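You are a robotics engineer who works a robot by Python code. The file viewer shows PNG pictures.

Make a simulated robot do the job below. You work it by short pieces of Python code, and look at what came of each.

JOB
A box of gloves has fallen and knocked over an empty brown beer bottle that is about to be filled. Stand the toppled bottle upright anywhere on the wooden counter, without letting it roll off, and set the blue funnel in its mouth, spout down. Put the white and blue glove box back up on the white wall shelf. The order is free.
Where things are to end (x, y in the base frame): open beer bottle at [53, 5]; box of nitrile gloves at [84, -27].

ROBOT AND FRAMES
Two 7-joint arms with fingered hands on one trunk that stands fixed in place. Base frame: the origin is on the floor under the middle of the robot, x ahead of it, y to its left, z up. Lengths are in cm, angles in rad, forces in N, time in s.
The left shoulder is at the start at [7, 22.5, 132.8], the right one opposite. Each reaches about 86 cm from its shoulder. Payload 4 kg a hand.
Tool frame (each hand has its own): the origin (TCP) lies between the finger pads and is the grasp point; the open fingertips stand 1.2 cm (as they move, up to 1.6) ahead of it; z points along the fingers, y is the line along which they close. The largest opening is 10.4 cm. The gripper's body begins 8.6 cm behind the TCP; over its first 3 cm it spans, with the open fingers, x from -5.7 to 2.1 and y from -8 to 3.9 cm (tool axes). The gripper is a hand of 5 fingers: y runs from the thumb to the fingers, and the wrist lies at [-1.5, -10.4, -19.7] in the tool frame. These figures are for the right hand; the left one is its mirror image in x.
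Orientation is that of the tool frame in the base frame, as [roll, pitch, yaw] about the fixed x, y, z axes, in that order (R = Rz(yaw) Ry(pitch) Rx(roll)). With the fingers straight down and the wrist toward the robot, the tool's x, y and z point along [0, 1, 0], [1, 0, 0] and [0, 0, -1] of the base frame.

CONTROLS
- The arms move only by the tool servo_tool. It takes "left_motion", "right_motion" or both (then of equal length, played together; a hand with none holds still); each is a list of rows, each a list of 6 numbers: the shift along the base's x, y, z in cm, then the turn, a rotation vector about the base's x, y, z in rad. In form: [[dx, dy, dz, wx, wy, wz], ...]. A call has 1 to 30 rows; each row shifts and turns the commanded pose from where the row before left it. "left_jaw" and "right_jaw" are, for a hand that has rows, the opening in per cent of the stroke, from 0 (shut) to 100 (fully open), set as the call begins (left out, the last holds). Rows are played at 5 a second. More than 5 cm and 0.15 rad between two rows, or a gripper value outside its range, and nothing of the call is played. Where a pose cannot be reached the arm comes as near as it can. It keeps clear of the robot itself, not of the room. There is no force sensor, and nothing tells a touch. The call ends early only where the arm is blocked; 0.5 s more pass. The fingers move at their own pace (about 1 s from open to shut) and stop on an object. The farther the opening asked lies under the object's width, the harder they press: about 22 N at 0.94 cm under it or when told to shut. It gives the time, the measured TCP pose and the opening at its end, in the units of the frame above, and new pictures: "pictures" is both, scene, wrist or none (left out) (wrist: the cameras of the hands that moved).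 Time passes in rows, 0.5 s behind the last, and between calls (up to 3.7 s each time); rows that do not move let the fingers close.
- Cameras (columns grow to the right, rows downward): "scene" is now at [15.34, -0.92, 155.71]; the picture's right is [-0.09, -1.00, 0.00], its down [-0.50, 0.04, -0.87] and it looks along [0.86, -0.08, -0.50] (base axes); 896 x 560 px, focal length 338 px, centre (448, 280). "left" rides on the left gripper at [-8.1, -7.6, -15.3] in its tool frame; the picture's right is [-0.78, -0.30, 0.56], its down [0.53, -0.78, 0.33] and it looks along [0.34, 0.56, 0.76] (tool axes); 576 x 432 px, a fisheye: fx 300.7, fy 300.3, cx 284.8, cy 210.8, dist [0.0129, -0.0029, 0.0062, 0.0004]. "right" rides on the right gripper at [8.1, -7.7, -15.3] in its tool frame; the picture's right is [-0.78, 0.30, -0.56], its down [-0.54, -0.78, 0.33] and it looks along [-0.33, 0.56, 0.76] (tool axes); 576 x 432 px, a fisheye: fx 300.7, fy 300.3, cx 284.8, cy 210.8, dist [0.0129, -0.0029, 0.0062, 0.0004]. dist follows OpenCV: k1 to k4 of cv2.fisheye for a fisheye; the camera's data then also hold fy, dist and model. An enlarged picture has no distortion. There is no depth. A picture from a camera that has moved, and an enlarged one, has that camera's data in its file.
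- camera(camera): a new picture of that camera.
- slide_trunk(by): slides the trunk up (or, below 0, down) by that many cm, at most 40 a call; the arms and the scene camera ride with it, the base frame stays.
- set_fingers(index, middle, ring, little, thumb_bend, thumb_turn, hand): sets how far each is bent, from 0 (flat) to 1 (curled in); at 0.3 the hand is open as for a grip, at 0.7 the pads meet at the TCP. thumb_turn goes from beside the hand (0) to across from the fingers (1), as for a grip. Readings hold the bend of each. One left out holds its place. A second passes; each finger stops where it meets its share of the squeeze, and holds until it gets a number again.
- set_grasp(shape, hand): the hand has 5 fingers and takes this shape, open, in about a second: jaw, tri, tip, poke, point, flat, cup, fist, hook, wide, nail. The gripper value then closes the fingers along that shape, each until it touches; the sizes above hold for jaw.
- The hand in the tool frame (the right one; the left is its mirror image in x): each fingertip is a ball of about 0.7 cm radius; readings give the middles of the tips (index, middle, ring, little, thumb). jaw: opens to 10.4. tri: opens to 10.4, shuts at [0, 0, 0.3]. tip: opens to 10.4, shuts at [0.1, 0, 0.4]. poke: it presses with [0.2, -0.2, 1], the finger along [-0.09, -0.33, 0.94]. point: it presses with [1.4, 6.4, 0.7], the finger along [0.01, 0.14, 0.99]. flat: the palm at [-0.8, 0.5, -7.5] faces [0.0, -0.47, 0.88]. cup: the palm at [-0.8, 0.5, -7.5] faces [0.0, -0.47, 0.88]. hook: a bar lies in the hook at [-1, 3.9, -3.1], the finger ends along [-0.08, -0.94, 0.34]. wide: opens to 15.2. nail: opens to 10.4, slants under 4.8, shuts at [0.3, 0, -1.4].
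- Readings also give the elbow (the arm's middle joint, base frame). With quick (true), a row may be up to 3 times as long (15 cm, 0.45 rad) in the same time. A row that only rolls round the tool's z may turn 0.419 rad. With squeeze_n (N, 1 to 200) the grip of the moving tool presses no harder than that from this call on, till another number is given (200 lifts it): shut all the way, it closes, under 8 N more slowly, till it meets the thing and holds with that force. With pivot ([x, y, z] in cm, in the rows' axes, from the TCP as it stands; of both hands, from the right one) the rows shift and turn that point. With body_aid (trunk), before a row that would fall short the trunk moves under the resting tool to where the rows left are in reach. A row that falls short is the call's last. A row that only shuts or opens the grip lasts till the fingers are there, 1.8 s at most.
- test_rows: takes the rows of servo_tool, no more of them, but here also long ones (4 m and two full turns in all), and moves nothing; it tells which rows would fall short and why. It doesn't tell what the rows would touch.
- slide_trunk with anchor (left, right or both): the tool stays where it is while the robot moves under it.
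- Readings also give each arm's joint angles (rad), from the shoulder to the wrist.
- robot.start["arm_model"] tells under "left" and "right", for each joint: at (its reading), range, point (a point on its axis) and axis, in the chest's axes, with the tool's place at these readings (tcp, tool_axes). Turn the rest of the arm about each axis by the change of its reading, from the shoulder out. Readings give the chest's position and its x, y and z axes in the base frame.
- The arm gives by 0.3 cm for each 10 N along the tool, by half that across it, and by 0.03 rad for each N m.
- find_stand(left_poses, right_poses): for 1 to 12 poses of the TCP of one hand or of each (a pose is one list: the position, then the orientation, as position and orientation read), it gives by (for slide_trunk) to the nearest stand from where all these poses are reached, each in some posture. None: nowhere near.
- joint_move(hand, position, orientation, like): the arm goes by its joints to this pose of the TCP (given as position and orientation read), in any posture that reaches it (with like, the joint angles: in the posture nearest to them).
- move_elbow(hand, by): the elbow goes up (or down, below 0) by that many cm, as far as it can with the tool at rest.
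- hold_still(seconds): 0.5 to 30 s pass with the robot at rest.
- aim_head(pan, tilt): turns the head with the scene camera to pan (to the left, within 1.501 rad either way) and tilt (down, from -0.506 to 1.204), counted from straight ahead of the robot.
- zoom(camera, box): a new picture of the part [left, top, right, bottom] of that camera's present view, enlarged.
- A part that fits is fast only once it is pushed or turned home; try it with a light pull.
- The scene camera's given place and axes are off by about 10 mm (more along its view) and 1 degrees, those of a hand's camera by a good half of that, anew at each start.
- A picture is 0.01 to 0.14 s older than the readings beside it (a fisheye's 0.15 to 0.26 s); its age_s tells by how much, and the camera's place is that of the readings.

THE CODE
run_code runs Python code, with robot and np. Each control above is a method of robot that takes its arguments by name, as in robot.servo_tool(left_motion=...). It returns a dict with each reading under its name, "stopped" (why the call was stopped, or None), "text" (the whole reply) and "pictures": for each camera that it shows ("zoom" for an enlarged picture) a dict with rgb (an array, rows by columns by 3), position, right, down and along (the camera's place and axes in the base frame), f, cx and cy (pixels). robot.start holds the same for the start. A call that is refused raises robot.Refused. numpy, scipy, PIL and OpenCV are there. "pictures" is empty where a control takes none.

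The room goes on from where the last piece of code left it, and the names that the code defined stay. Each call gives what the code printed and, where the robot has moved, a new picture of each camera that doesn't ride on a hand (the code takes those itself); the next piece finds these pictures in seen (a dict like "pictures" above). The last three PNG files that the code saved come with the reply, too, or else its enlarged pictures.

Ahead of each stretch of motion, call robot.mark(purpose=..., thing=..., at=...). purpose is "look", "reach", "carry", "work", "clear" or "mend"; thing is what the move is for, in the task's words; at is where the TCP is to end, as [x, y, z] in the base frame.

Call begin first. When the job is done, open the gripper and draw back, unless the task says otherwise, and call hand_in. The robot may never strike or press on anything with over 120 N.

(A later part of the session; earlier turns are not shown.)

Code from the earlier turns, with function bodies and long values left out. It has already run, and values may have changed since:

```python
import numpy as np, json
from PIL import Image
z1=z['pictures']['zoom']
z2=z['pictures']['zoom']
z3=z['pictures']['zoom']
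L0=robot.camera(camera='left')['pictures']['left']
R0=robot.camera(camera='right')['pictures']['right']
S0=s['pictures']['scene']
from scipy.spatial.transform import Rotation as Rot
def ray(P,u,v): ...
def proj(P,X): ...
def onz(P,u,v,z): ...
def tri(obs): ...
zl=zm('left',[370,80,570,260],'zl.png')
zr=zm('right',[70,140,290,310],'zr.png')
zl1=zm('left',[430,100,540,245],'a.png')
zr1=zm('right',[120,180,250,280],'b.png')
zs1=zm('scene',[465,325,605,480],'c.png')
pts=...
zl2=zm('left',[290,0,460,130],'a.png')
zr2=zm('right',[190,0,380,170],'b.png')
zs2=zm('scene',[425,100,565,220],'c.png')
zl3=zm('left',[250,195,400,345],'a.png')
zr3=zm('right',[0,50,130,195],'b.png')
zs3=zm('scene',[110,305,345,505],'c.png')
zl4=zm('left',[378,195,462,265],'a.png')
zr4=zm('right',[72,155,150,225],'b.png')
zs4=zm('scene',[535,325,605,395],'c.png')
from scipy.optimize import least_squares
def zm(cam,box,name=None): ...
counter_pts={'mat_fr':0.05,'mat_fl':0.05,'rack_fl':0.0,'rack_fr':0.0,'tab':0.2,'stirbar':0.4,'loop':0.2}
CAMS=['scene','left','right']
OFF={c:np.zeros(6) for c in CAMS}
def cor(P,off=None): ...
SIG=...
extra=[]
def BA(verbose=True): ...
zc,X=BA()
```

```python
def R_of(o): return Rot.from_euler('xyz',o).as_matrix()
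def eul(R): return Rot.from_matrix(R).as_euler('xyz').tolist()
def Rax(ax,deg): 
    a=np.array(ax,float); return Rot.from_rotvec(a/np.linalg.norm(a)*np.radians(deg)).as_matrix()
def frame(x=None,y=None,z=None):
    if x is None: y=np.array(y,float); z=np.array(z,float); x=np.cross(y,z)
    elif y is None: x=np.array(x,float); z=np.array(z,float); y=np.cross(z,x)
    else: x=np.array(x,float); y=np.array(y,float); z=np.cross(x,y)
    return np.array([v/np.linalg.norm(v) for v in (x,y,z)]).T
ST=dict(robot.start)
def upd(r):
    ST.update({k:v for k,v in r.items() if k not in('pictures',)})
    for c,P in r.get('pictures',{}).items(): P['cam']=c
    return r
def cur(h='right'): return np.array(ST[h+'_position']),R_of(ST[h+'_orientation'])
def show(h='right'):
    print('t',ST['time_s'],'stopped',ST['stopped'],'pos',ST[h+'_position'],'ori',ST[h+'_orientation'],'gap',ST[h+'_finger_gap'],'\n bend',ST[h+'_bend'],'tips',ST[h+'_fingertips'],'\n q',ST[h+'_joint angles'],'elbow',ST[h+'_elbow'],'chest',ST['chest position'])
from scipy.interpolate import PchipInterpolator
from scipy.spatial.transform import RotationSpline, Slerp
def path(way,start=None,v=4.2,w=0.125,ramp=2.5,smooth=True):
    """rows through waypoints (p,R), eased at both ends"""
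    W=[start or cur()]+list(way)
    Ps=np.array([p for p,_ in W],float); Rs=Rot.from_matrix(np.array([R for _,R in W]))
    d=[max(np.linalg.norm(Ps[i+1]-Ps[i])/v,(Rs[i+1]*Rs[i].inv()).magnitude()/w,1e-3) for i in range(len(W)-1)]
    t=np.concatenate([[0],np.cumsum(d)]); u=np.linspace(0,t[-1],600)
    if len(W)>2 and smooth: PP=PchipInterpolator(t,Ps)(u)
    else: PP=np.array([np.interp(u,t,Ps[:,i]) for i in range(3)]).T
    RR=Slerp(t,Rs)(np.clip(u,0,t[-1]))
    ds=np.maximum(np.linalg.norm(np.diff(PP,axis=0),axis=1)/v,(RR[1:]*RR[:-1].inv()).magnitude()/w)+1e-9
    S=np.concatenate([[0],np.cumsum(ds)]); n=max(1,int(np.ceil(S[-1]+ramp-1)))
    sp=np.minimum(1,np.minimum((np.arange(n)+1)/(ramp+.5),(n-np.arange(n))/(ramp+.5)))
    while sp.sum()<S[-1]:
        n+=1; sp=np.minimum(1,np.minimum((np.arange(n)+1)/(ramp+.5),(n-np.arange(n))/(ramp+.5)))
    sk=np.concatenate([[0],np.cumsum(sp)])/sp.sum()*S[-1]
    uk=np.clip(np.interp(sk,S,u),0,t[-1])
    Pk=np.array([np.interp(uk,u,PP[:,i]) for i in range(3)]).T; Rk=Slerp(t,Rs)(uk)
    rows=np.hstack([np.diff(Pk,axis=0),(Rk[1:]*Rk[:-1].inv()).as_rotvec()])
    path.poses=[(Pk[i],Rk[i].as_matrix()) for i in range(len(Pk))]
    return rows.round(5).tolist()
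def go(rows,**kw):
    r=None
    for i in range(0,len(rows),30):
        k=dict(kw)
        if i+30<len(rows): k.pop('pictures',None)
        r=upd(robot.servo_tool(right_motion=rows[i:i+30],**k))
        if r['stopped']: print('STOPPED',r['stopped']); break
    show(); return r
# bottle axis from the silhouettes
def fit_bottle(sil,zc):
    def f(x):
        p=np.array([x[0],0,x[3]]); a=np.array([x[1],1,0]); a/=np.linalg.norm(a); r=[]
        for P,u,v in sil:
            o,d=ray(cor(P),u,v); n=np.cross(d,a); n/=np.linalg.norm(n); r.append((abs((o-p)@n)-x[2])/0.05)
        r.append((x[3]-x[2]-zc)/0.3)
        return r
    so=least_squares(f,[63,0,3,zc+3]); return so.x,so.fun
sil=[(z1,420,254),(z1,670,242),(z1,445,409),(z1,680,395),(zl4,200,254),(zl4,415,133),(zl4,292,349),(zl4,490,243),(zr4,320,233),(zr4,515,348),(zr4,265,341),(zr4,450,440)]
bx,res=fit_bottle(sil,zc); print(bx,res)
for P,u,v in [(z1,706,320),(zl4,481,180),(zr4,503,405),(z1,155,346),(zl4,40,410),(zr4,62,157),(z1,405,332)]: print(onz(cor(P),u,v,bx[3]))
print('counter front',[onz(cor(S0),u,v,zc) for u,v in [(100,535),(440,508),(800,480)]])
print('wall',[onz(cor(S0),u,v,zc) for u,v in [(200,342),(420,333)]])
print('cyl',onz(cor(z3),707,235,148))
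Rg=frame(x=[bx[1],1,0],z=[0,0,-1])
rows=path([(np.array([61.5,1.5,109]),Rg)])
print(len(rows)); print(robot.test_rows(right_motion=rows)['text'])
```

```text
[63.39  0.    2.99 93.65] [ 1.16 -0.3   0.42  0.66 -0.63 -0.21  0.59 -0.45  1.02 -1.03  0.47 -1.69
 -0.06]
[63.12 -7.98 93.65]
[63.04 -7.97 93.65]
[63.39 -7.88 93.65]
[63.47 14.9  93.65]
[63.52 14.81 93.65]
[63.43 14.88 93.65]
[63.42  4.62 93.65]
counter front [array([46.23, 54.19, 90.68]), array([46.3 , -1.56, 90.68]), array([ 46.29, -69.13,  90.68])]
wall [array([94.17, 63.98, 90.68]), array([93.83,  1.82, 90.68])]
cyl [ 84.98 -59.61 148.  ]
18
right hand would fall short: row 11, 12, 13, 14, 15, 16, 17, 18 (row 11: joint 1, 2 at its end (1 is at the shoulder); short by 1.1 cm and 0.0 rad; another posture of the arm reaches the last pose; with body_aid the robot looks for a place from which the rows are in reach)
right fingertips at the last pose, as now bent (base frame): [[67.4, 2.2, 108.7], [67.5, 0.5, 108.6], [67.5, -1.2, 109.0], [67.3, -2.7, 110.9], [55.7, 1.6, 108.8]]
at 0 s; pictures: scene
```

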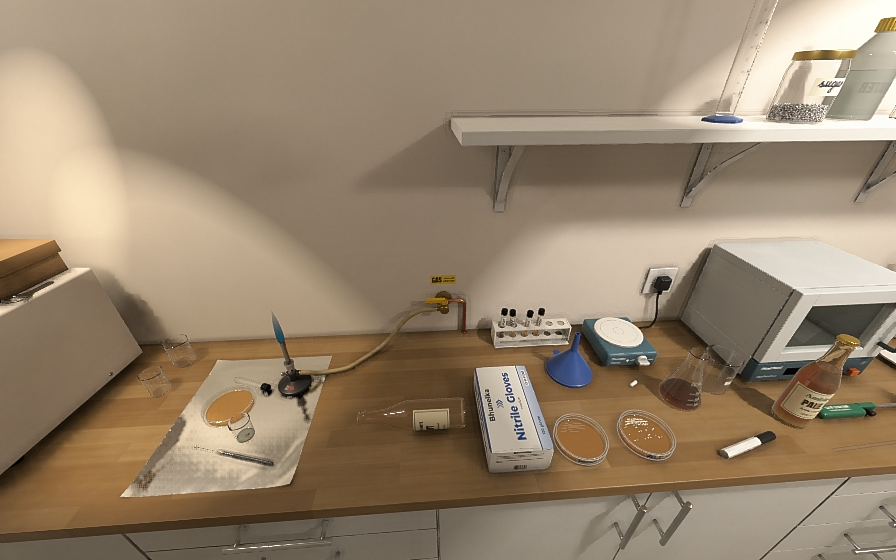

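```python
AM=robot.start['arm_model']
def fk(q,h='right',cz=132.79,full=False):
    m=AM[h]; T=np.eye(4); Pts=[]
    for i in range(7):
        a=np.array(m['axis'][i]); a=a/np.linalg.norm(a); p=np.array(m['point'][i])
        Pts.append(T[:3,:3]@p+T[:3,3])
        Rr=Rot.from_rotvec(a*(q[i]-m['at'][i])).as_matrix(); M=np.eye(4); M[:3,:3]=Rr; M[:3,3]=p-Rr@p; T=T@M
    o=np.array([0,0,cz]); p=T[:3,:3]@np.array(m['tcp'])+T[:3,3]+o; R=T[:3,:3]@np.array(m['tool_axes']).T
    if full: return p,R,[x+o for x in Pts]
    return p,R
LO,HI=np.array(AM['right']['range']).T
def ik(p,R,q0,cz=132.79,wq=0.02,h='right',elbow_z=None):
    def f(q):
        pp,RR,Pts=fk(q,h,cz,True)
        r=np.concatenate([(pp-p),Rot.from_matrix(RR@R.T).as_rotvec()*30,(q-q0)*wq])
        if elbow_z is not None: r=np.append(r,(Pts[3][2]-elbow_z)*0.05)
        return r
    so=least_squares(f,np.clip(q0,LO+.021,HI-.021),bounds=(LO+.02,HI-.02))
    return so.x,np.linalg.norm(so.fun[:6])
def allik(p,R,cz=132.79,n=25,elbow_z=None):
    rng=np.random.default_rng(0); out=[]
    for _ in range(n):
        q0=rng.uniform(LO,HI); q0[0]=rng.uniform(0,1.6); q0[1]=rng.uniform(0,1.2)
        q,e=ik(p,R,q0,cz,0.001,elbow_z=elbow_z)
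        if e<0.05 and not any(np.abs(q-o).max()<.25 for o in out): out.append(q)
    for q in out: print('  ',q,'elbow',fk(q,cz=cz,full=True)[2][3],'wrist',fk(q,cz=cz,full=True)[2][5])
    return out
print(fk(np.array(ST['right_joint angles']))); print('zero',fk(np.zeros(7),full=True))
def side(psi,up=1,pitch=0):
    z=np.array([np.cos(np.radians(psi)),np.sin(np.radians(psi)),0]); return frame(x=[0,0,up],z=z)
print('bottle grasp'); allik(np.array([63.4,2,93.7]),Rg,elbow_z=118)
print('bottle set'); allik(np.array([53,5,101]),side(65),elbow_z=108)
Rb=Rax([0,1,0],-40)@frame(y=[0,-1,0],z=[0,0,-1]); print(Rb)
print('box grasp'); allik(np.array([58,-17,95]),Rb,elbow_z=112)
print('box set'); allik(np.array([79,-27,152.3]),Rb,cz=144.5,elbow_z=148)
print('funnel grasp'); allik(np.array([76,-36,100]),side(37),elbow_z=112)
print('funnel set'); allik(np.array([53,5,116]),side(10,-1),elbow_z=115)
```

```text
(array([ 37.66, -22.91, 164.52]), array([[ 0.,  1.,  0.],
       [ 1., -0.,  0.],
       [ 0.,  0., -1.]]))
zero (array([  3.47, -21.  ,  46.76]), array([[-0. ,  0.8, -0.6],
       [ 1. , -0. , -0. ],
       [-0. , -0.6, -0.8]]), [array([  6.98, -15.49, 132.8 ]), array([  6.98, -22.49, 132.8 ]), array([  6.98, -22.49, 122.9 ]), array([  8.99, -22.49,  99.8 ]), array([  6.99, -22.49,  89.88]), array([  7.  , -22.49,  68.8 ]), array([  6.99, -22.49,  63.3 ])])
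bottle grasp
   [ 1.1   0.15 -1.45  1.21  0.51 -1.17  1.22] elbow [ 36.4  -25.35 118.  ] wrist [ 52.96   0.53 113.42]
   [ 1.1   0.15 -1.45  1.21 -2.63  1.17 -1.92] elbow [ 36.4  -25.36 118.  ] wrist [ 52.95   0.52 113.42]
   [ 0.54 -0.38 -0.21  1.21  2.72  1.21 -2.79] elbow [ 24.26  -9.81 107.63] wrist [ 52.97   0.54 113.43]
   [ 0.54 -0.38 -0.21  1.21 -0.42 -1.21  0.35] elbow [ 24.27  -9.81 107.63] wrist [ 52.98   0.54 113.43]
bottle set
   [ 0.59  0.49 -1.42  1.67  2.    0.77  0.33] elbow [ 24.03 -36.18 108.  ] wrist [35.2  -8.46 99.51]
   [-0.04  0.03 -0.47  1.67 -2.84  0.06 -1.86] elbow [  7.52 -22.56  99.74] wrist [35.2  -8.46 99.5 ]
   [-0.15 -0.38 -0.07  1.67  1.24 -0.46 -0.07] elbow [  4.3  -10.07 102.28] wrist [35.2  -8.46 99.51]
   [ 0.08  0.21 -0.69  1.68 -1.2  -0.21  2.98] elbow [ 11.12 -28.06 100.47] wrist [35.2  -8.46 99.53]
   [-0.11 -0.17 -0.27  1.68 -1.92  0.24 -2.98] elbow [  5.21 -16.51 100.33] wrist [35.2  -8.45 99.53]
   [ 0.59  0.49 -1.42  1.67 -1.14 -0.77 -2.81] elbow [ 24.03 -36.17 108.  ] wrist [35.2  -8.46 99.5 ]
[[ 0.77  0.    0.64]
 [ 0.   -1.    0.  ]
 [ 0.64  0.   -0.77]]
box grasp
   [ 0.56  0.3  -0.96  1.63  2.84  1.84 -0.6 ] elbow [ 24.94 -30.78 106.31] wrist [ 44.18  -6.56 109.15]
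   [ 1.05  0.44 -1.63  1.63 -2.84  1.84 -0.08] elbow [ 33.54 -34.59 117.27] wrist [ 44.18  -6.56 109.15]
   [ 0.82  0.42 -1.32  1.63  0.04 -1.88  2.84] elbow [ 29.95 -34.02 112.  ] wrist [ 44.18  -6.55 109.15]
   [ 0.16 -0.38 -0.12  1.63 -1.1  -1.28  1.91] elbow [ 13.94  -9.99 103.  ] wrist [ 44.19  -6.55 109.15]
   [ 0.16 -0.38 -0.12  1.63  2.04  1.28 -1.23] elbow [ 13.93  -9.99 102.99] wrist [ 44.18  -6.56 109.15]
   [ 1.3   0.38 -1.97  1.63  0.58 -1.73 -2.98] elbow [ 36.94 -33.05 123.62] wrist [ 44.15  -6.54 109.11]
box set
   [ 1.78  0.14 -0.99  0.58 -2.84  1.65 -1.2 ] elbow [ 38.96 -25.51 152.34] wrist [ 65.16 -16.56 166.43]
   [ 1.65 -0.1   0.01  0.58 -0.71 -1.59  1.66] elbow [ 39.56 -19.17 149.07] wrist [ 65.18 -16.56 166.44]
   [ 1.65 -0.1   0.01  0.58  2.43  1.59 -1.48] elbow [ 39.56 -19.17 149.05] wrist [ 65.17 -16.56 166.44]
funnel grasp
   [ 0.7   0.6  -0.9   0.79  1.17  0.42  1.41] elbow [ 25.98 -39.79 112.  ] wrist [ 53.97 -39.53  98.51]
   [ 0.7   0.6  -0.9   0.79 -1.97 -0.42 -1.73] elbow [ 25.99 -39.79 112.  ] wrist [ 53.97 -39.53  98.5 ]
   [ 0.54  0.35 -0.11  0.79  2.84 -0.28 -0.92] elbow [ 24.76 -33.66 107.26] wrist [ 53.98 -39.54  98.5 ]
   [ 0.88 -0.09  1.42  0.79  0.97 -0.85 -0.57] elbow [ 32.66 -21.4  112.  ] wrist [ 53.97 -39.53  98.5 ]
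   [ 0.88 -0.09  1.42  0.79 -2.18  0.85  2.57] elbow [ 32.65 -21.39 112.  ] wrist [ 53.97 -39.52  98.51]
funnel set
   [ 1.17  0.6  -1.68  2.11  2.57  0.74 -2.98] elbow [ 33.09 -39.41 121.62] wrist [ 35.4   -8.72 117.46]
   [ 0.88  0.59 -1.36  2.11 -0.42 -0.62 -0.2 ] elbow [ 29.36 -39.08 115.  ] wrist [ 35.39  -8.7  117.49]
   [-0.02 -0.38 -0.25  2.11  0.65 -0.95 -2.42] elbow [  8.31  -9.74 102.32] wrist [ 35.4   -8.71 117.5 ]
   [-0.02 -0.38 -0.25  2.11 -2.49  0.95  0.72] elbow [  8.3   -9.74 102.32] wrist [ 35.39  -8.7  117.49]
   [ 0.3   0.26 -0.7   2.11 -2.84  0.57  1.71] elbow [ 18.04 -29.65 102.48] wrist [ 35.43  -8.75 117.5 ]
   [ 0.88  0.59 -1.36  2.11  2.72  0.62  2.94] elbow [ 29.36 -39.08 115.  ] wrist [ 35.4   -8.71 117.49]
at 0 s; pictures: none, as the robot has not moved
```

```python
q0=np.array(ST['right_joint angles'])
ph=np.array([61.5,1.5,110])
qh,e=ik(ph,Rg,np.array([1.2,0.3,-1.4,1.2,0.5,-1.2,1.2]),elbow_z=122); print(qh,e)
def sweep(qa,qb,cz=132.79,n=11):
    pa=fk(qa,cz=cz)[0]; pb=fk(qb,cz=cz)[0]
    for s_ in np.linspace(0,1,n):
        p,R,Pts=fk(qa+(qb-qa)*s_,cz=cz,full=True); a=(pb-pa)/np.linalg.norm(pb-pa)
        print(round(s_,2),'tcp',p,'z',R[:,2],'x',R[:,0],'elbow',Pts[3],'wrist',Pts[5],'off',round(np.linalg.norm(np.cross(p-pa,a)),1))
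sweep(q0,qh)
def follow(poses,q,cz=132.79,every=2):
    for i,(p,R) in enumerate(poses):
        q,e=ik(p,R,q,cz,0.03)
        if i%every==0 or i==len(poses)-1:
            Pts=fk(q,cz=cz,full=True)[2]; print(i,p,q,'e',round(e,2),'elb',Pts[3],'wr',Pts[5])
    return q
for psi in (65,80):
    pg=np.array([63.4,2,93.7])
    qg,_=ik(pg,Rg,qh)
    path([(pg+[0,0,6],Rg),(np.array([54,4.5,106]),side(psi)),(np.array([53,5,100.7]),side(psi))],start=(pg,Rg))
    follow(path.poses,qg)
```

```text
[ 1.21  0.19 -1.18  1.5   0.59 -1.57  1.1 ] 1.0735160225702268e-05
0.0 tcp [ 37.66 -22.91 164.52] z [ 0.  0. -1.] x [0. 1. 0.] elbow [ 13.   -39.05 160.78] wrist [ 27.17 -24.39 184.22] off 0.0
0.1 tcp [ 38.31 -37.96 162.74] z [ 0.09  0.13 -0.99] x [0.33 0.93 0.16] elbow [  9.23 -45.44 156.49] wrist [ 26.21 -38.41 181.54] off 14.6
0.2 tcp [ 37.95 -50.96 156.05] z [ 0.14  0.25 -0.96] x [0.57 0.77 0.29] elbow [  6.85 -50.53 150.32] wrist [ 25.88 -51.03 174.87] off 29.1
0.3 tcp [ 38.4  -59.61 145.38] z [ 0.14  0.37 -0.92] x [0.72 0.6  0.35] elbow [  6.39 -53.95 142.96] wrist [ 27.45 -60.39 164.87] off 41.3
0.4 tcp [ 40.78 -62.6  132.9 ] z [ 0.09  0.47 -0.88] x [0.8  0.49 0.34] elbow [  8.08 -55.44 135.3 ] wrist [ 31.65 -64.93 153.18] off 49.2
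0.5 tcp [ 45.22 -59.75 121.08] z [-0.01  0.53 -0.84] x [0.82 0.48 0.3 ] elbow [ 11.82 -54.88 128.27] wrist [ 38.26 -63.76 141.95] off 51.4
0.6 tcp [ 50.89 -51.88 111.96] z [-0.13  0.54 -0.83] x [0.79 0.56 0.24] elbow [ 17.13 -52.3  122.72] wrist [ 46.01 -56.87 133.21] off 47.9
0.7 tcp [ 56.52 -40.38 106.6 ] z [-0.23  0.47 -0.85] x [0.69 0.7  0.2 ] elbow [ 23.27 -47.87 119.24] wrist [ 52.9  -45.17 128.15] off 39.6
0.8 tcp [ 60.79 -26.78 105.06] z [-0.27  0.34 -0.9 ] x [0.51 0.85 0.16] elbow [ 29.34 -41.89 118.09] wrist [ 56.84 -30.34 126.78] off 27.9
0.9 tcp [ 62.66 -12.46 106.59] z [-0.2   0.16 -0.97] x [0.27 0.96 0.1 ] elbow [ 34.47 -34.79 119.16] wrist [ 56.32 -14.54 127.94] off 14.3
1.0 tcp [ 61.5   1.5 110. ] z [-0.  0. -1.] x [ 0.  1. -0.] elbow [ 37.9  -27.03 122.  ] wrist [ 51.06   0.03 129.72] off 0.0
0 [63.4  2.  93.7] [ 1.01  0.13 -1.31  1.21  0.41 -1.21  1.14] e 0.0 elb [ 35.22 -24.86 115.78] wr [ 52.96   0.53 113.42]
2 [63.4   2.   97.81] [ 1.06  0.15 -1.28  1.29  0.46 -1.3   1.12] e 0.0 elb [ 36.02 -25.51 117.29] wr [ 52.96   0.53 117.53]
4 [ 63.16   2.05 101.24] [ 1.03  0.24 -1.19  1.44  0.47 -1.26  1.21] e 0.0 elb [ 35.25 -28.54 116.76] wr [ 51.82  -2.46 119.99]
6 [ 62.25   2.25 102.87] [ 0.93  0.33 -1.11  1.59  0.42 -1.15  1.35] e 0.0 elb [ 33.02 -31.55 114.55] wr [ 49.66  -5.79 119.52]
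8 [ 60.83   2.58 104.12] [ 0.8   0.4  -1.02  1.71  0.33 -1.01  1.51] e 0.0 elb [ 29.96 -33.64 111.81] wr [ 46.95  -8.34 117.85]
10 [ 59.08   3.   105.02] [ 0.63  0.42 -0.93  1.8   0.2  -0.85  1.67] e 0.0 elb [ 26.02 -34.45 108.56] wr [ 43.96  -9.97 115.19]
12 [ 57.19   3.5  105.61] [ 0.42  0.38 -0.81  1.85  0.02 -0.67  1.81] e 0.0 elb [ 21.03 -33.42 104.94] wr [ 40.95 -10.58 111.78]
14 [ 55.36   4.04 105.92] [ 0.21  0.27 -0.67  1.85 -0.15 -0.45  1.9 ] e 0.0 elb [ 15.09 -29.96 101.63] wr [ 38.17 -10.13 107.91]
16 [ 53.61   4.67 104.75] [ 0.02  0.1  -0.54  1.78 -0.26 -0.18  1.92] e 0.0 elb [  9.43 -24.83  99.91] wr [ 35.82  -8.78 103.26]
18 [ 53.    5.  100.7] [-0.02  0.06 -0.5   1.66 -0.29 -0.05  1.9 ] e 0.0 elb [  7.98 -23.41  99.77] wr [35.2  -8.46 99.21]
0 [63.4  2.  93.7] [ 1.01  0.13 -1.31  1.21  0.41 -1.21  1.14] e 0.0 elb [ 35.22 -24.86 115.78] wr [ 52.96   0.53 113.42]
2 [63.4   2.   97.73] [ 1.06  0.15 -1.28  1.28  0.46 -1.3   1.12] e 0.0 elb [ 36.01 -25.5  117.26] wr [ 52.96   0.53 117.45]
4 [ 63.17   2.05 101.21] [ 1.04  0.24 -1.19  1.42  0.51 -1.25  1.17] e 0.0 elb [ 35.37 -28.55 116.98] wr [ 52.37  -2.75 120.2 ]
6 [ 62.25   2.25 102.85] [ 0.95  0.34 -1.09  1.55  0.53 -1.12  1.26] e 0.0 elb [ 33.3  -31.75 115.06] wr [ 50.92  -6.64 119.97]
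8 [ 60.82   2.58 104.11] [ 0.83  0.41 -1.01  1.66  0.54 -0.95  1.35] e 0.0 elb [ 30.51 -34.18 112.73] wr [ 48.94  -9.83 118.43]
10 [ 59.05   3.01 105.01] [ 0.69  0.46 -0.92  1.74  0.51 -0.76  1.43] e 0.0 elb [ 27.11 -35.64 110.11] wr [ 46.62 -12.15 115.78]
12 [ 57.16   3.51 105.61] [ 0.52  0.46 -0.84  1.78  0.48 -0.55  1.5 ] e 0.0 elb [ 23.26 -35.86 107.32] wr [ 44.21 -13.47 112.27]
14 [ 55.33   4.04 105.92] [ 0.37  0.43 -0.77  1.77  0.46 -0.31  1.54] e 0.0 elb [ 19.43 -34.87 104.79] wr [ 41.93 -13.72 108.15]
16 [ 53.6    4.68 104.67] [ 0.27  0.38 -0.76  1.7   0.47 -0.06  1.55] e 0.0 elb [ 16.56 -33.43 103.11] wr [ 39.89 -12.93 103.18]
18 [ 53.    5.  100.7] [ 0.25  0.37 -0.81  1.59  0.46  0.06  1.55] e 0.0 elb [ 16.19 -33.06 102.86] wr [ 39.29 -12.61  99.21]
at 0 s; pictures: none, as the robot has not moved
```

```python
R0_=cur()[1]
for via in ([45,-22,135],[42,-26,130],[42,-30,128],[48,-24,122],[48,-32,122],[38,-26,118],[50,-38,130]):
    rows=path([(np.array(via,float),R0_),(ph,Rg)])
    t=robot.test_rows(right_motion=rows)
    print(via,len(rows),t['text'].split('\n')[0])
print(t.keys())
```

```text
[45, -22, 135] 19 right hand would fall short: row 15, 16, 17, 18, 19 (row 15: joint 1, 2 at its end (1 is at the shoulder); short by 2.0 cm and 0.0 rad; another posture of the arm reaches the last pose; with body_aid the robot looks for a place from which the rows are in reach)
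[42, -26, 130] 21 right hand would fall short: row 17, 18, 19, 20, 21 (row 17: joint 1, 2 at its end (1 is at the shoulder); short by 2.1 cm and 0.0 rad; another posture of the arm reaches the last pose; with body_aid the robot looks for a place from which the rows are in reach)
[42, -30, 128] 22 right hand would fall short: row 18, 19, 20, 21, 22 (row 18: joint 1, 2 at its end (1 is at the shoulder); short by 2.0 cm and 0.0 rad; another posture of the arm reaches the last pose; with body_aid the robot looks for a place from which the rows are in reach)
[48, -24, 122] 21 right hand would fall short: row 17, 18, 19, 20, 21 (row 17: joint 1, 2 at its end (1 is at the shoulder); short by 2.0 cm and 0.0 rad; another posture of the arm reaches the last pose; with body_aid the robot looks for a place from which the rows are in reach)
[48, -32, 122] 23 right hand would fall short: row 19, 20, 21, 22, 23 (row 19: joint 1, 2 at its end (1 is at the shoulder); short by 2.6 cm and 0.0 rad; another posture of the arm reaches the last pose; with body_aid the robot looks for a place from which the rows are in reach)
[38, -26, 118] 23 right hand would fall short: row 12, 13, 19, 20, 21, 22, 23 (row 12: joint 4 at its end (1 is at the shoulder); short by 3.6 cm and 0.0 rad; another posture of the arm reaches the last pose; with body_aid the robot looks for a place from which the rows are in reach)
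[50, -38, 130] 24 right hand would fall short: row 20, 21, 22, 23, 24 (row 20: joint 1, 2 at its end (1 is at the shoulder); short by 2.7 cm and 0.0 rad; another posture of the arm reaches the last pose; with body_aid the robot looks for a place from which the rows are in reach)
dict_keys(['stopped', 'text', 'right hand would fall short', 'right fingertips at the last pose, as now bent (base frame)', 'pictures'])
at 0 s; pictures: scene
```

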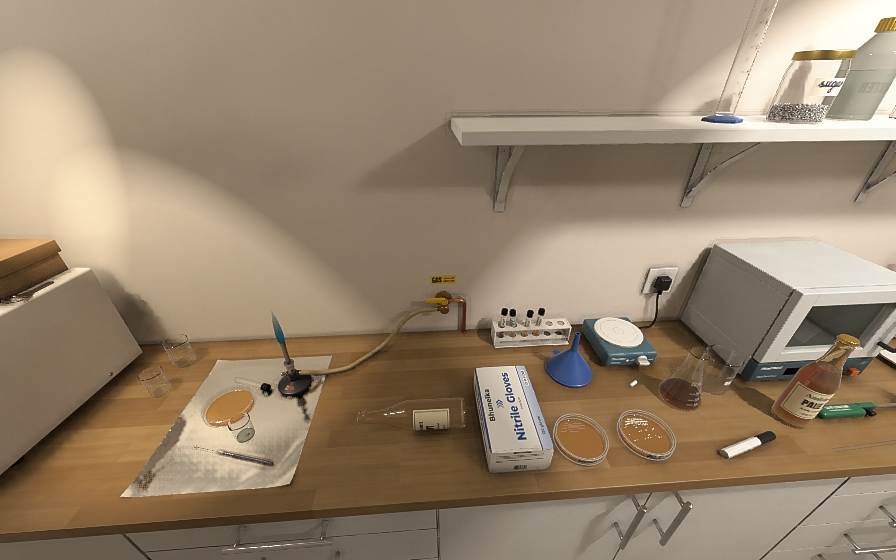

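```python
ph=np.array([60.5,1.0,112])
qh,e=ik(ph,Rg,np.array([1.2,0.3,-1.4,1.2,0.5,-1.2,1.2]),elbow_z=123); print(qh,e)
robot.mark(purpose='reach',thing='toppled beer bottle',at=[63.4,2,93.7])
try:
    r=upd(robot.joint_move(hand='right',position=ph.tolist(),orientation=eul(Rg),like=qh.tolist())); print(r['text'])
    R1=robot.camera(camera='right')['pictures']['right']; R1['cam']='right'
    Image.fromarray(R1['rgb']).resize((1152,864),Image.LANCZOS).save('a.png')
except robot.Refused as ex: print('refused',ex)
```

```text
[ 1.24  0.22 -1.17  1.56  0.63 -1.62  1.11] 1.1767733856335774e-05
time_s: 5.5
left_position: [42.81, 11.01, 162.2]
left_orientation: [-3.141, 0.002, 1.571]
left_finger_gap: 10.37
left_shape: jaw
left_bend: [0.3, 0.3, 0.3, 0.3, 0.3, 0.97]
left_fingertips: [[-0.64, 5.79, 0.32], [1.09, 5.9, 0.37], [2.81, 5.99, 0.03], [4.37, 5.64, -1.96], [0.02, -5.87, 0.16]]
left_joint angles: [2.541, 0.353, -1.335, 1.133, 1.717, -2.009, 0.85]
left_elbow: [24.57, 32.18, 159.2]
right_position: [60.49, 1.01, 112.09]
right_orientation: [-3.14, 0.002, 1.568]
right_finger_gap: 10.35
right_shape: jaw
right_bend: [0.3, 0.3, 0.3, 0.3, 0.3, 0.97]
right_fingertips: [[0.57, 5.83, 0.3], [-1.12, 5.92, 0.47], [-2.86, 5.88, -0.03], [-4.4, 5.73, -1.87], [0.11, -5.91, 0.2]]
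right_joint angles: [1.222, 0.206, -1.138, 1.557, 0.602, -1.634, 1.091]
right_elbow: [37.96, -27.36, 122.38]
trunk travel left (down, up): [-82.3, 11.7]
chest position: [-0.06, -0.08, 132.77]
chest axes: [[1.0, 0.0, -0.0002], [0.0, 1.0, -0.0002], [0.0002, 0.0002, 1.0]]
head pan, tilt: [-0.087, 0.524]
at 5 s; pictures: scene, a.png
```

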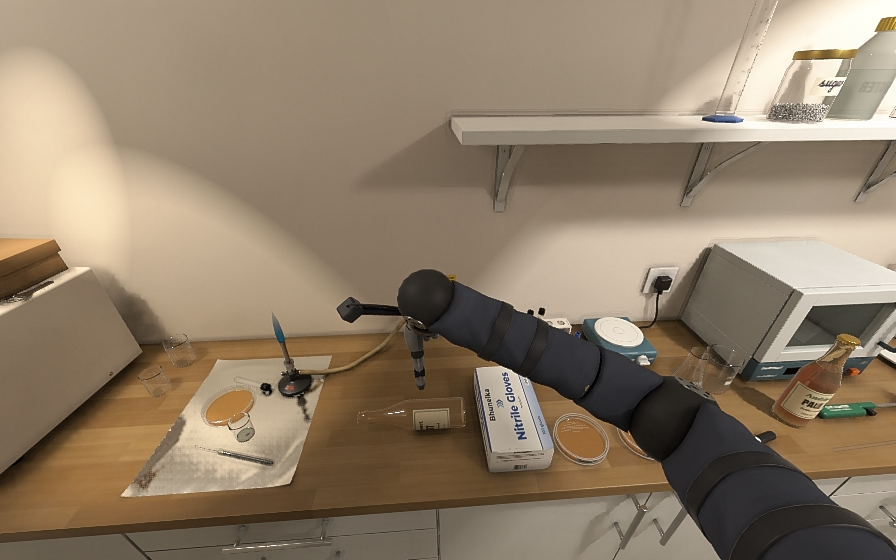

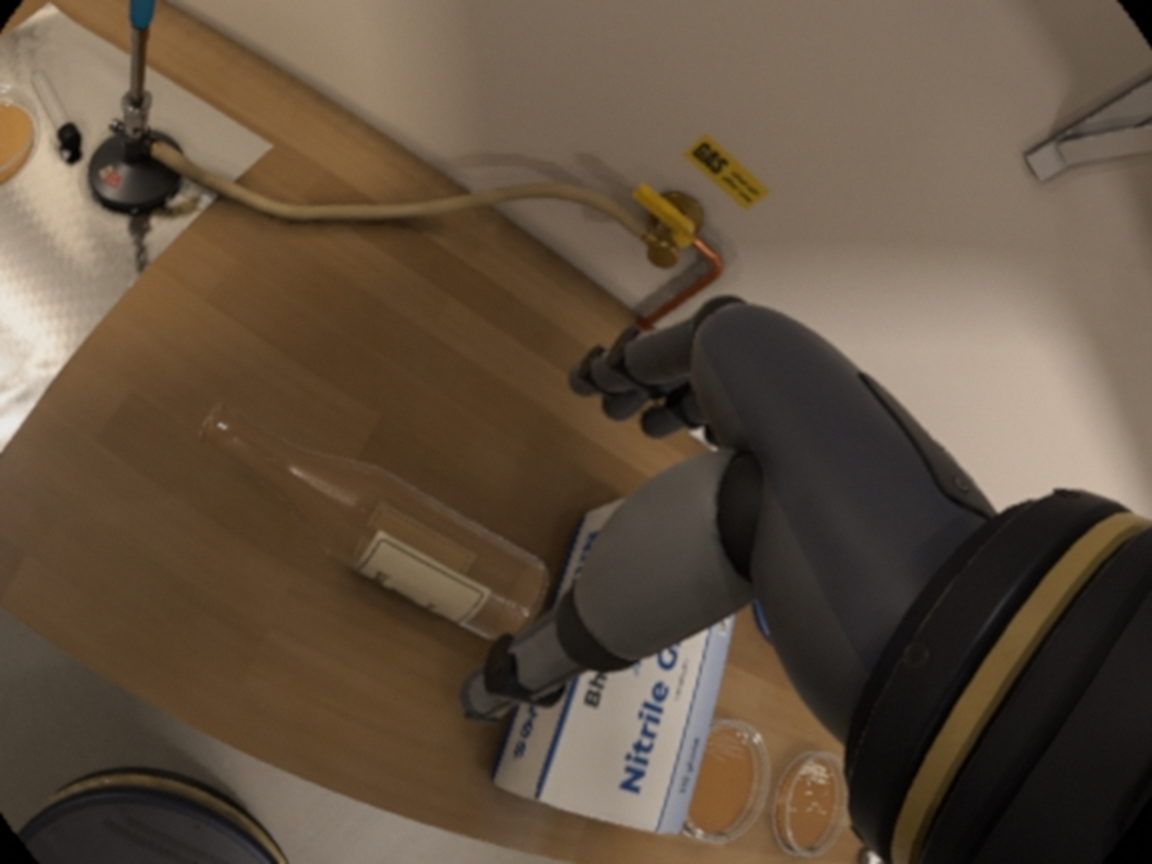

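```python
a1=zm('right',[90,185,290,335],'a.png'); a2=zm('right',[230,230,400,430],'b.png'); a3=zm('right',[0,0,160,130],'c.png')
for k in pts:
    print(k,[proj(cor(P),X[k]) for P in (a1,a2,a3)])
```

```text
box_far_left [array([648.27, 243.39]), array([278.94,  51.71]), array([704.51, 711.23])]
box_far_line [array([759.57, 313.68]), array([383.29, 117.62]), array([754.  , 742.49])]
box_far_right [array([782.32, 331.47]), array([404.62, 134.29]), array([764.11, 750.39])]
box_near_left [array([532.65, 664.01]), array([170.54, 446.06]), array([653.1 , 898.24])]
box_near_line [array([693.37, 727.28]), array([321.23, 505.38]), array([724.56, 926.37])]
box_near_right [array([724.56, 730.47]), array([350.46, 508.36]), array([738.43, 927.79])]
funnel_tip [array([995.39, 356.15]), array([604.38, 157.43]), array([858.84, 761.37])]
stirbar [array([946.64, 508.38]), array([558.67, 300.16]), array([837.17, 829.05])]
tab [array([839.61, 291.23]), array([458.33,  96.57]), array([789.58, 732.5 ])]
rack_fl [array([706.19, 160.49]), array([333.25, -26.01]), array([730.26, 674.37])]
rack_fr [array([873.18, 283.73]), array([489.8 ,  89.54]), array([804.51, 729.17])]
barcode [array([572.48, 681.  ]), array([207.89, 461.99]), array([670.82, 905.8 ])]
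mat_fr [array([ 164.31, -237.39]), array([-174.78, -399.02]), array([489.34, 497.48])]
mat_fl [array([-477.94, -720.8 ]), array([-776.91, -852.24]), array([203.79, 282.55])]
mat_nr [array([-501.84,  265.67]), array([-799.32,   72.6 ]), array([193.17, 721.14])]
loop [array([-1117.29,  -369.37]), array([-1376.32,  -522.76]), array([-80.46, 438.8 ])]
shelf_ft [array([ 36105.37, -16193.68]), array([ 33520.92, -15358.48]), array([16468.85, -6596.74])]
shelf_fb [array([ 8918.58, -3724.83]), array([ 8032.58, -3668.59]), array([ 4381.52, -1053.05])]
shelf_bt [array([ 2556.68, -1541.74]), array([ 2068.13, -1621.89]), array([1553.  ,  -82.44])]
lab_top [array([345.26, 283.61]), array([-5.13, 89.42]), array([569.79, 729.11])]
lab_bot [array([482.72, 358.14]), array([123.74, 159.3 ]), array([630.91, 762.25])]
mouth [array([ 98.06, 147.81]), array([-236.9 ,  -37.89]), array([459.88, 668.74])]
at 5 s; pictures: a.png, b.png, c.png
```

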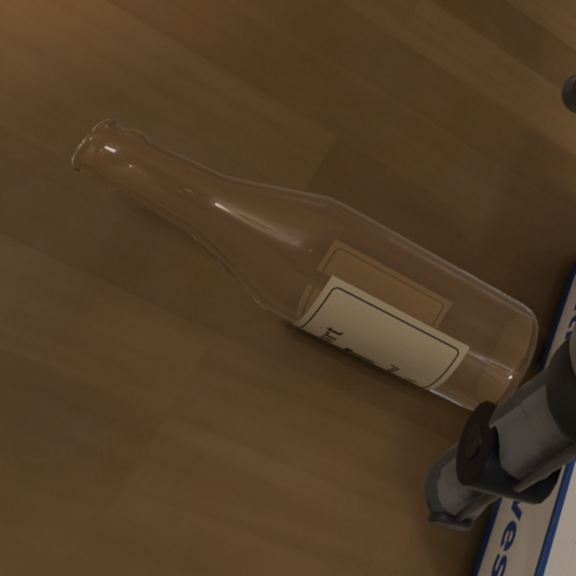

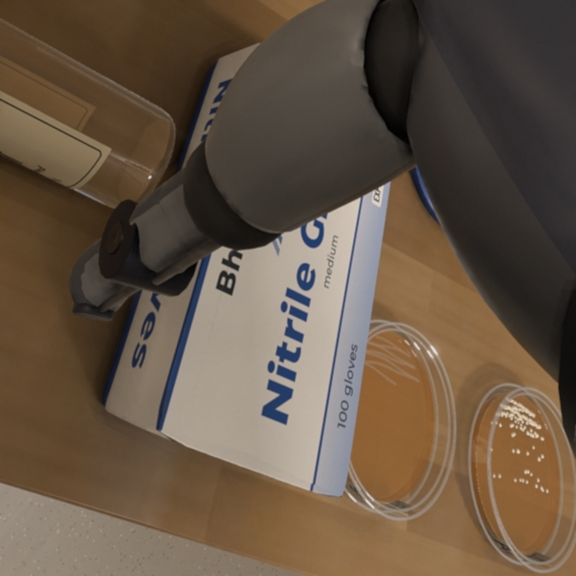

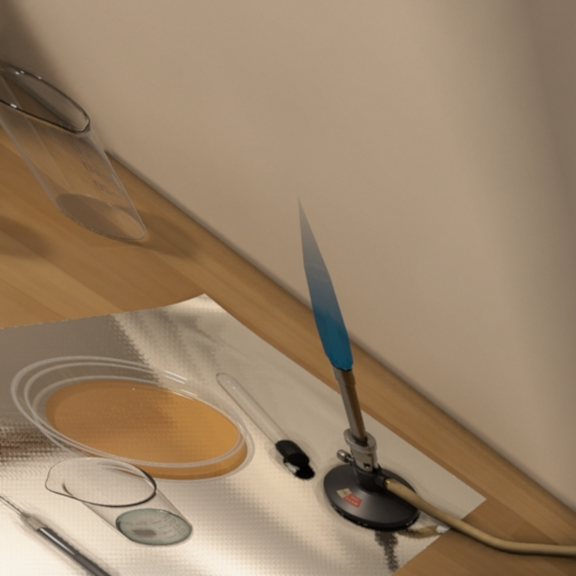

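```python
pts['lab_top'].append((a1,331,275)); pts['lab_bot'].append((a1,469,346)); pts['mouth'].append((a1,93,145))
pts['box_near_left'].append((a2,160,431)); pts['box_near_line'].append((a2,311,492)); pts['box_near_right'].append((a2,342,495))
pts['mat_fr'].append((a3,486,499)); pts['mat_fl'].append((a3,206,293))
zc,X=BA()
sil+=[(a1,335,200),(a1,515,297),(a1,297,326),(a1,465,407)]
bx,res=fit_bottle(sil,zc); print(bx,res)
for P,u,v in [(z1,706,320),(zl4,481,180),(zr4,503,405),(z1,155,346),(zl4,40,410),(zr4,62,157),(a1,90,143),(z1,405,332)]: print(onz(cor(P),u,v,bx[3]))
print('box bottom corners',onz(cor(a2),103,405,zc),onz(cor(zs1),284,533,zc),onz(cor(zs1),497,516,zc))
```

```text
cost 14.875401815310724 zc 88.82421473103312 +- 0.4958685981553636
scene [-0.48  0.1   1.08] [-1.29 -0.76 -0.64]
left [ 0.02 -0.07 -0.15] [ 0.09 -0.03  0.06]
right [ 0.03  0.11 -0.12] [ 0.09 -0.25  0.26]
box_far_left [ 72.96 -11.23  95.76] sd [0.49 0.33 0.6 ] [0.9, 0.6, 0.9]
box_far_line [ 73.15 -20.78  95.74] sd [0.5  0.35 0.6 ] [0.3, 0.5, 0.7]
box_far_right [ 72.92 -22.87  95.82] sd [0.51 0.35 0.6 ] [0.6, 0.6, 0.4]
box_near_left [ 52.04 -11.15  95.95] sd [0.38 0.32 0.39] [0.3, 0.8, 0.6, 0.6]
box_near_line [ 51.8  -20.63  96.13] sd [0.39 0.33 0.38] [0.9, 1.1, 2.2, 1.1]
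box_near_right [ 52.09 -22.83  95.99] sd [0.4  0.33 0.39] [2.0, 0.4, 1.6, 2.2]
funnel_tip [ 76.76 -36.35 101.81] sd [0.54 0.39 0.57] [1.2, 0.8, 1.0]
stirbar [ 71.42 -50.96  89.27] sd [0.55 0.42 0.52] [0.5, 1.0, 1.0]
tab [ 83.91 -35.94  89.05] sd [0.54 0.37 0.52] [1.7, 1.2, 1.4]
rack_fl [ 87.14 -19.13  88.8 ] sd [0.51 0.35 0.53] [1.4, 1.1, 0.5]
rack_fr [ 87.11 -40.58  88.83] sd [0.57 0.38 0.53] [0.6, 0.5, 0.3]
barcode [ 51.75 -17.    90.96] sd [0.43 0.34 0.56] [1.7, 0.2, 1.5]
mat_fr [86.97 26.31 88.87] sd [0.48 0.37 0.53] [0.3, 0.7, 0.8, 0.4]
mat_fl [87.4  56.77 88.85] sd [0.49 0.48 0.5 ] [0.4, 1.4, 1.0, 1.7]
mat_nr [52.48 26.36 89.59] sd [0.42 0.38 0.67] [1.4, 1.5, 0.1]
loop [61.67 48.51 88.99] sd [0.42 0.44 0.52] [0.4, 0.8, 0.6]
shelf_ft [ 73.37  -6.88 147.35] sd [0.41 0.32 0.38] [0.3, 1.1, 1.3]
shelf_fb [ 73.78  -6.88 145.24] sd [0.41 0.32 0.38] [0.6, 0.8, 0.5]
shelf_bt [ 95.85  -6.89 147.04] sd [0.6  0.37 0.43] [1.7, 1.3, 1.2]
lab_top [62.79  3.4  95.04] sd [0.38 0.31 0.47] [1.7, 0.6, 1.8, 2.7]
lab_bot [62.76 -4.15 95.07] sd [0.38 0.31 0.43] [1.6, 0.4, 1.6, 1.0]
mouth [63.7  14.91 92.56] sd [0.39 0.31 0.52] [1.8, 2.4, 1.2, 1.2]
[63.9  -0.    3.05 92.17] [ 1.3  -0.83 -0.11  0.74 -0.84 -1.18  0.4   0.01  1.61 -1.77 -0.47 -1.48
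 -1.31  2.97  0.74  0.07  0.97]
[63.65 -7.92 92.17]
[63.54 -7.9  92.17]
[63.91 -7.78 92.17]
[63.97 15.35 92.17]
[63.99 15.28 92.17]
[63.97 15.37 92.17]
[63.8  15.08 92.17]
[63.93  4.89 92.17]
box bottom corners [ 52.1  -11.77  88.82] [ 52.33 -11.39  88.82] [ 52.44 -23.16  88.82]
at 5 s; pictures: none, as the robot has not moved
```

```python
Rg=frame(x=[0,1,0],z=[0,0,-1]); pg=np.array([63.9,2.3,92.3])
rows=path([(pg+[0,0,8],Rg),(pg,Rg)],v=3.2)
print(robot.test_rows(right_motion=rows)['text'])
robot.mark(purpose='reach',thing='toppled beer bottle',at=pg.tolist())
r=go(rows,right_jaw=88,pictures='wrist')
b1=zm('right',[40,130,400,430],'a.png'); b2=zm('left',[370,180,480,280],'b.png'); b3=zm('scene',[340,330,500,460],'c.png')
```

```text
every row is in reach
right fingertips at the last pose, as now bent (base frame): [[69.7, 2.9, 91.9], [69.8, 1.2, 91.8], [69.8, -0.5, 92.2], [69.6, -2.0, 94.1], [58.0, 2.3, 92.0]]
t 7.6 stopped None pos [63.98, 2.32, 92.16] ori [-3.138, 0.0, 1.568] gap 9.17 
 bend [0.35, 0.35, 0.35, 0.36, 0.35, 0.98] tips [[0.66, 5.23, 0.4], [-1.16, 5.31, 0.44], [-2.65, 5.42, 0.01], [-4.33, 5.15, -1.56], [-0.02, -5.36, 0.37]] 
 q [0.981, 0.094, -1.272, 1.136, 0.38, -1.176, 1.103] elbow [34.88, -23.58, 114.91] chest [-0.07, -0.09, 132.78]
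at 8 s; pictures: scene, a.png, b.png, c.png
```

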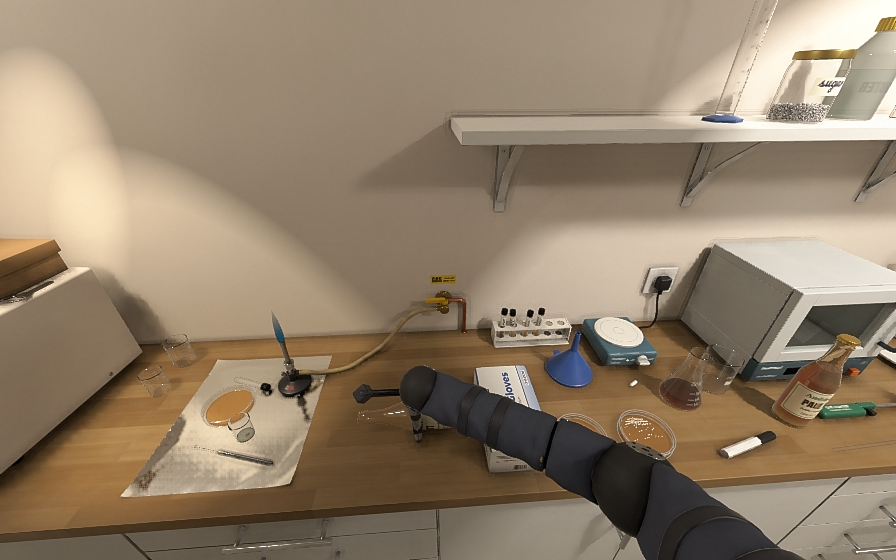

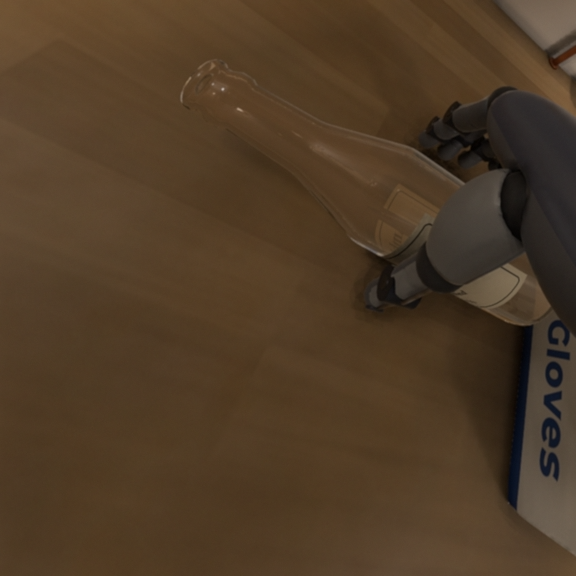

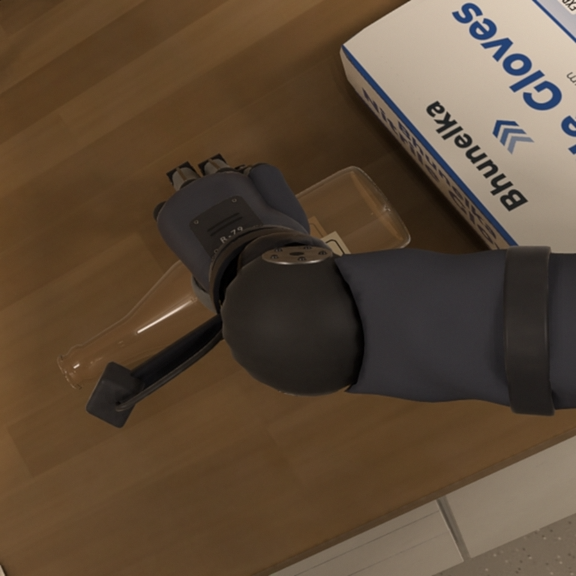

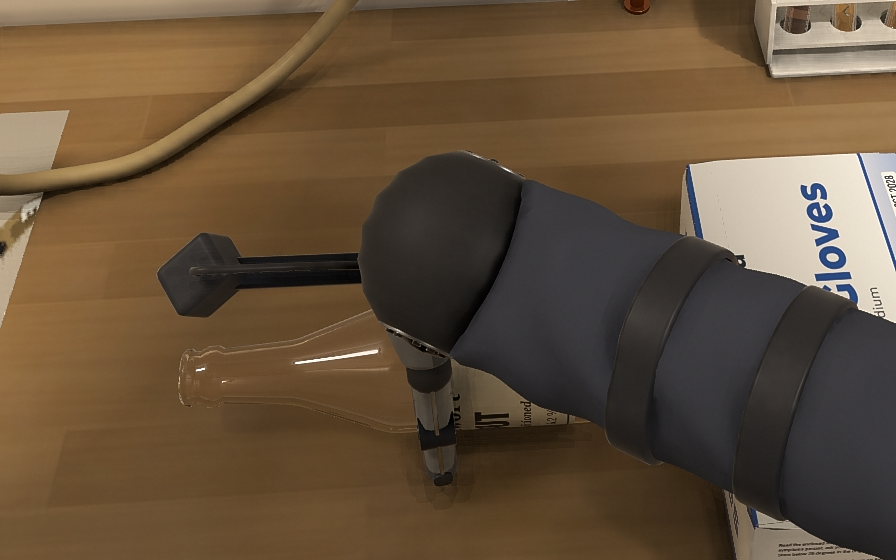

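```python
print(proj(cor(b1),X['mouth']), proj(cor(b1),[52.1,-11.4,89.2]))
pts['mouth'].append((b1,205,86))
zc,X=BA(False); print(zc,X['mouth'],X['box_near_left'],X['funnel_tip'],X['shelf_ft'],X['shelf_bt'])
sil+=[(b1,425,154),(b1,460,180),(b1,470,303),(b1,385,258)]
bx,res=fit_bottle(sil,zc); print(bx,res)
if abs(bx[0]-cur()[0][0])<0.5 and abs(bx[3]-cur()[0][2])<0.6:
    r=go([[0]*6],right_jaw=0,pictures='wrist')
    b4=zm('right',[40,130,400,430],'a.png')
```

```text
[207.7  82. ] [514.19 495.77]
88.6924463786187 [63.67 14.95 92.32] [ 51.93 -11.15  95.87] [ 76.61 -36.41 101.68] [ 73.35  -6.95 147.27] [ 95.86  -7.   146.93]
[63.78 -0.    3.07 92.04] [ 1.75 -0.69 -1.2  -0.07 -0.3  -1.02 -0.76 -0.81  2.12 -1.7  -1.62 -2.23
  0.03  3.86 -1.01 -1.28 -0.81 -3.29  5.74  3.18  0.91]
t 10.1 stopped None pos [63.96, 2.36, 92.18] ori [-3.14, 0.0, 1.568] gap 5.35 
 bend [0.57, 0.57, 0.58, 0.44, 0.42, 0.99] tips [[0.62, 2.36, 0.39], [-1.06, 2.29, 0.38], [-2.79, 2.29, 0.07], [-4.26, 4.29, -1.31], [-0.01, -4.59, 0.26]] 
 q [0.981, 0.096, -1.272, 1.138, 0.379, -1.178, 1.103] elbow [34.77, -23.88, 114.94] chest [-0.06, -0.09, 132.78]
at 10 s; pictures: scene, a.png
```

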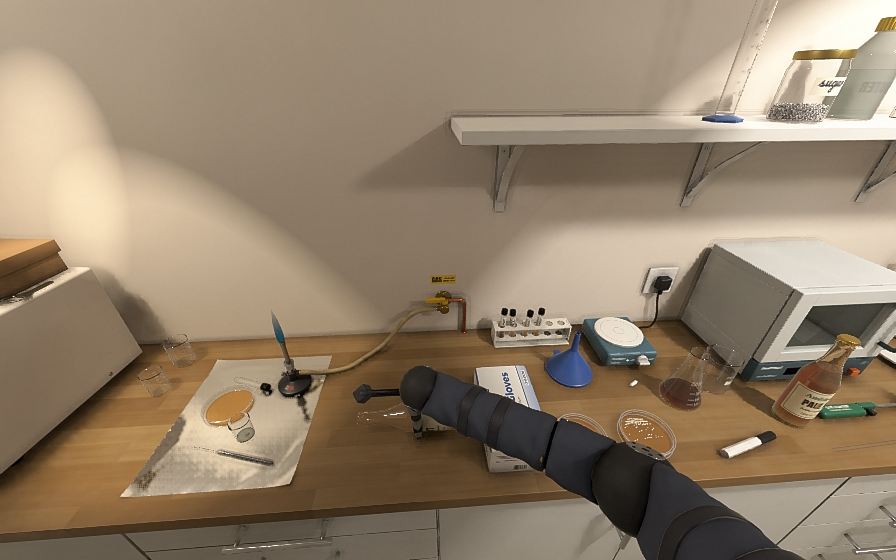

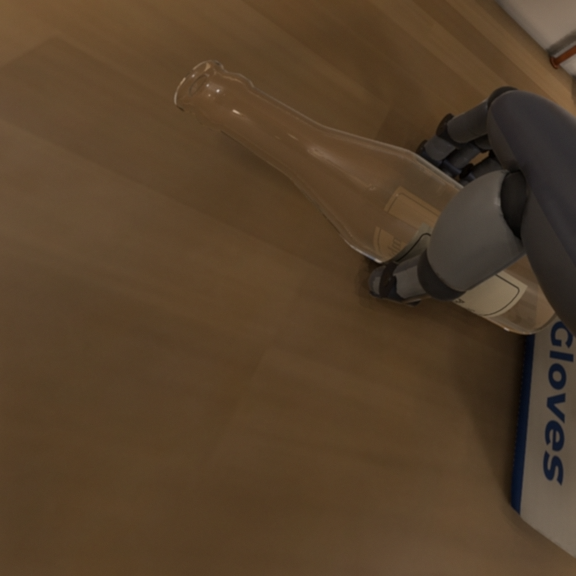

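```python
b5=zm('right',[90,130,330,370],'a.png'); b6=zm('left',[378,195,462,265],'b.png'); b7=zm('scene',[340,370,490,460],'c.png')
```

```text
at 10 s; pictures: a.png, b.png, c.png
```

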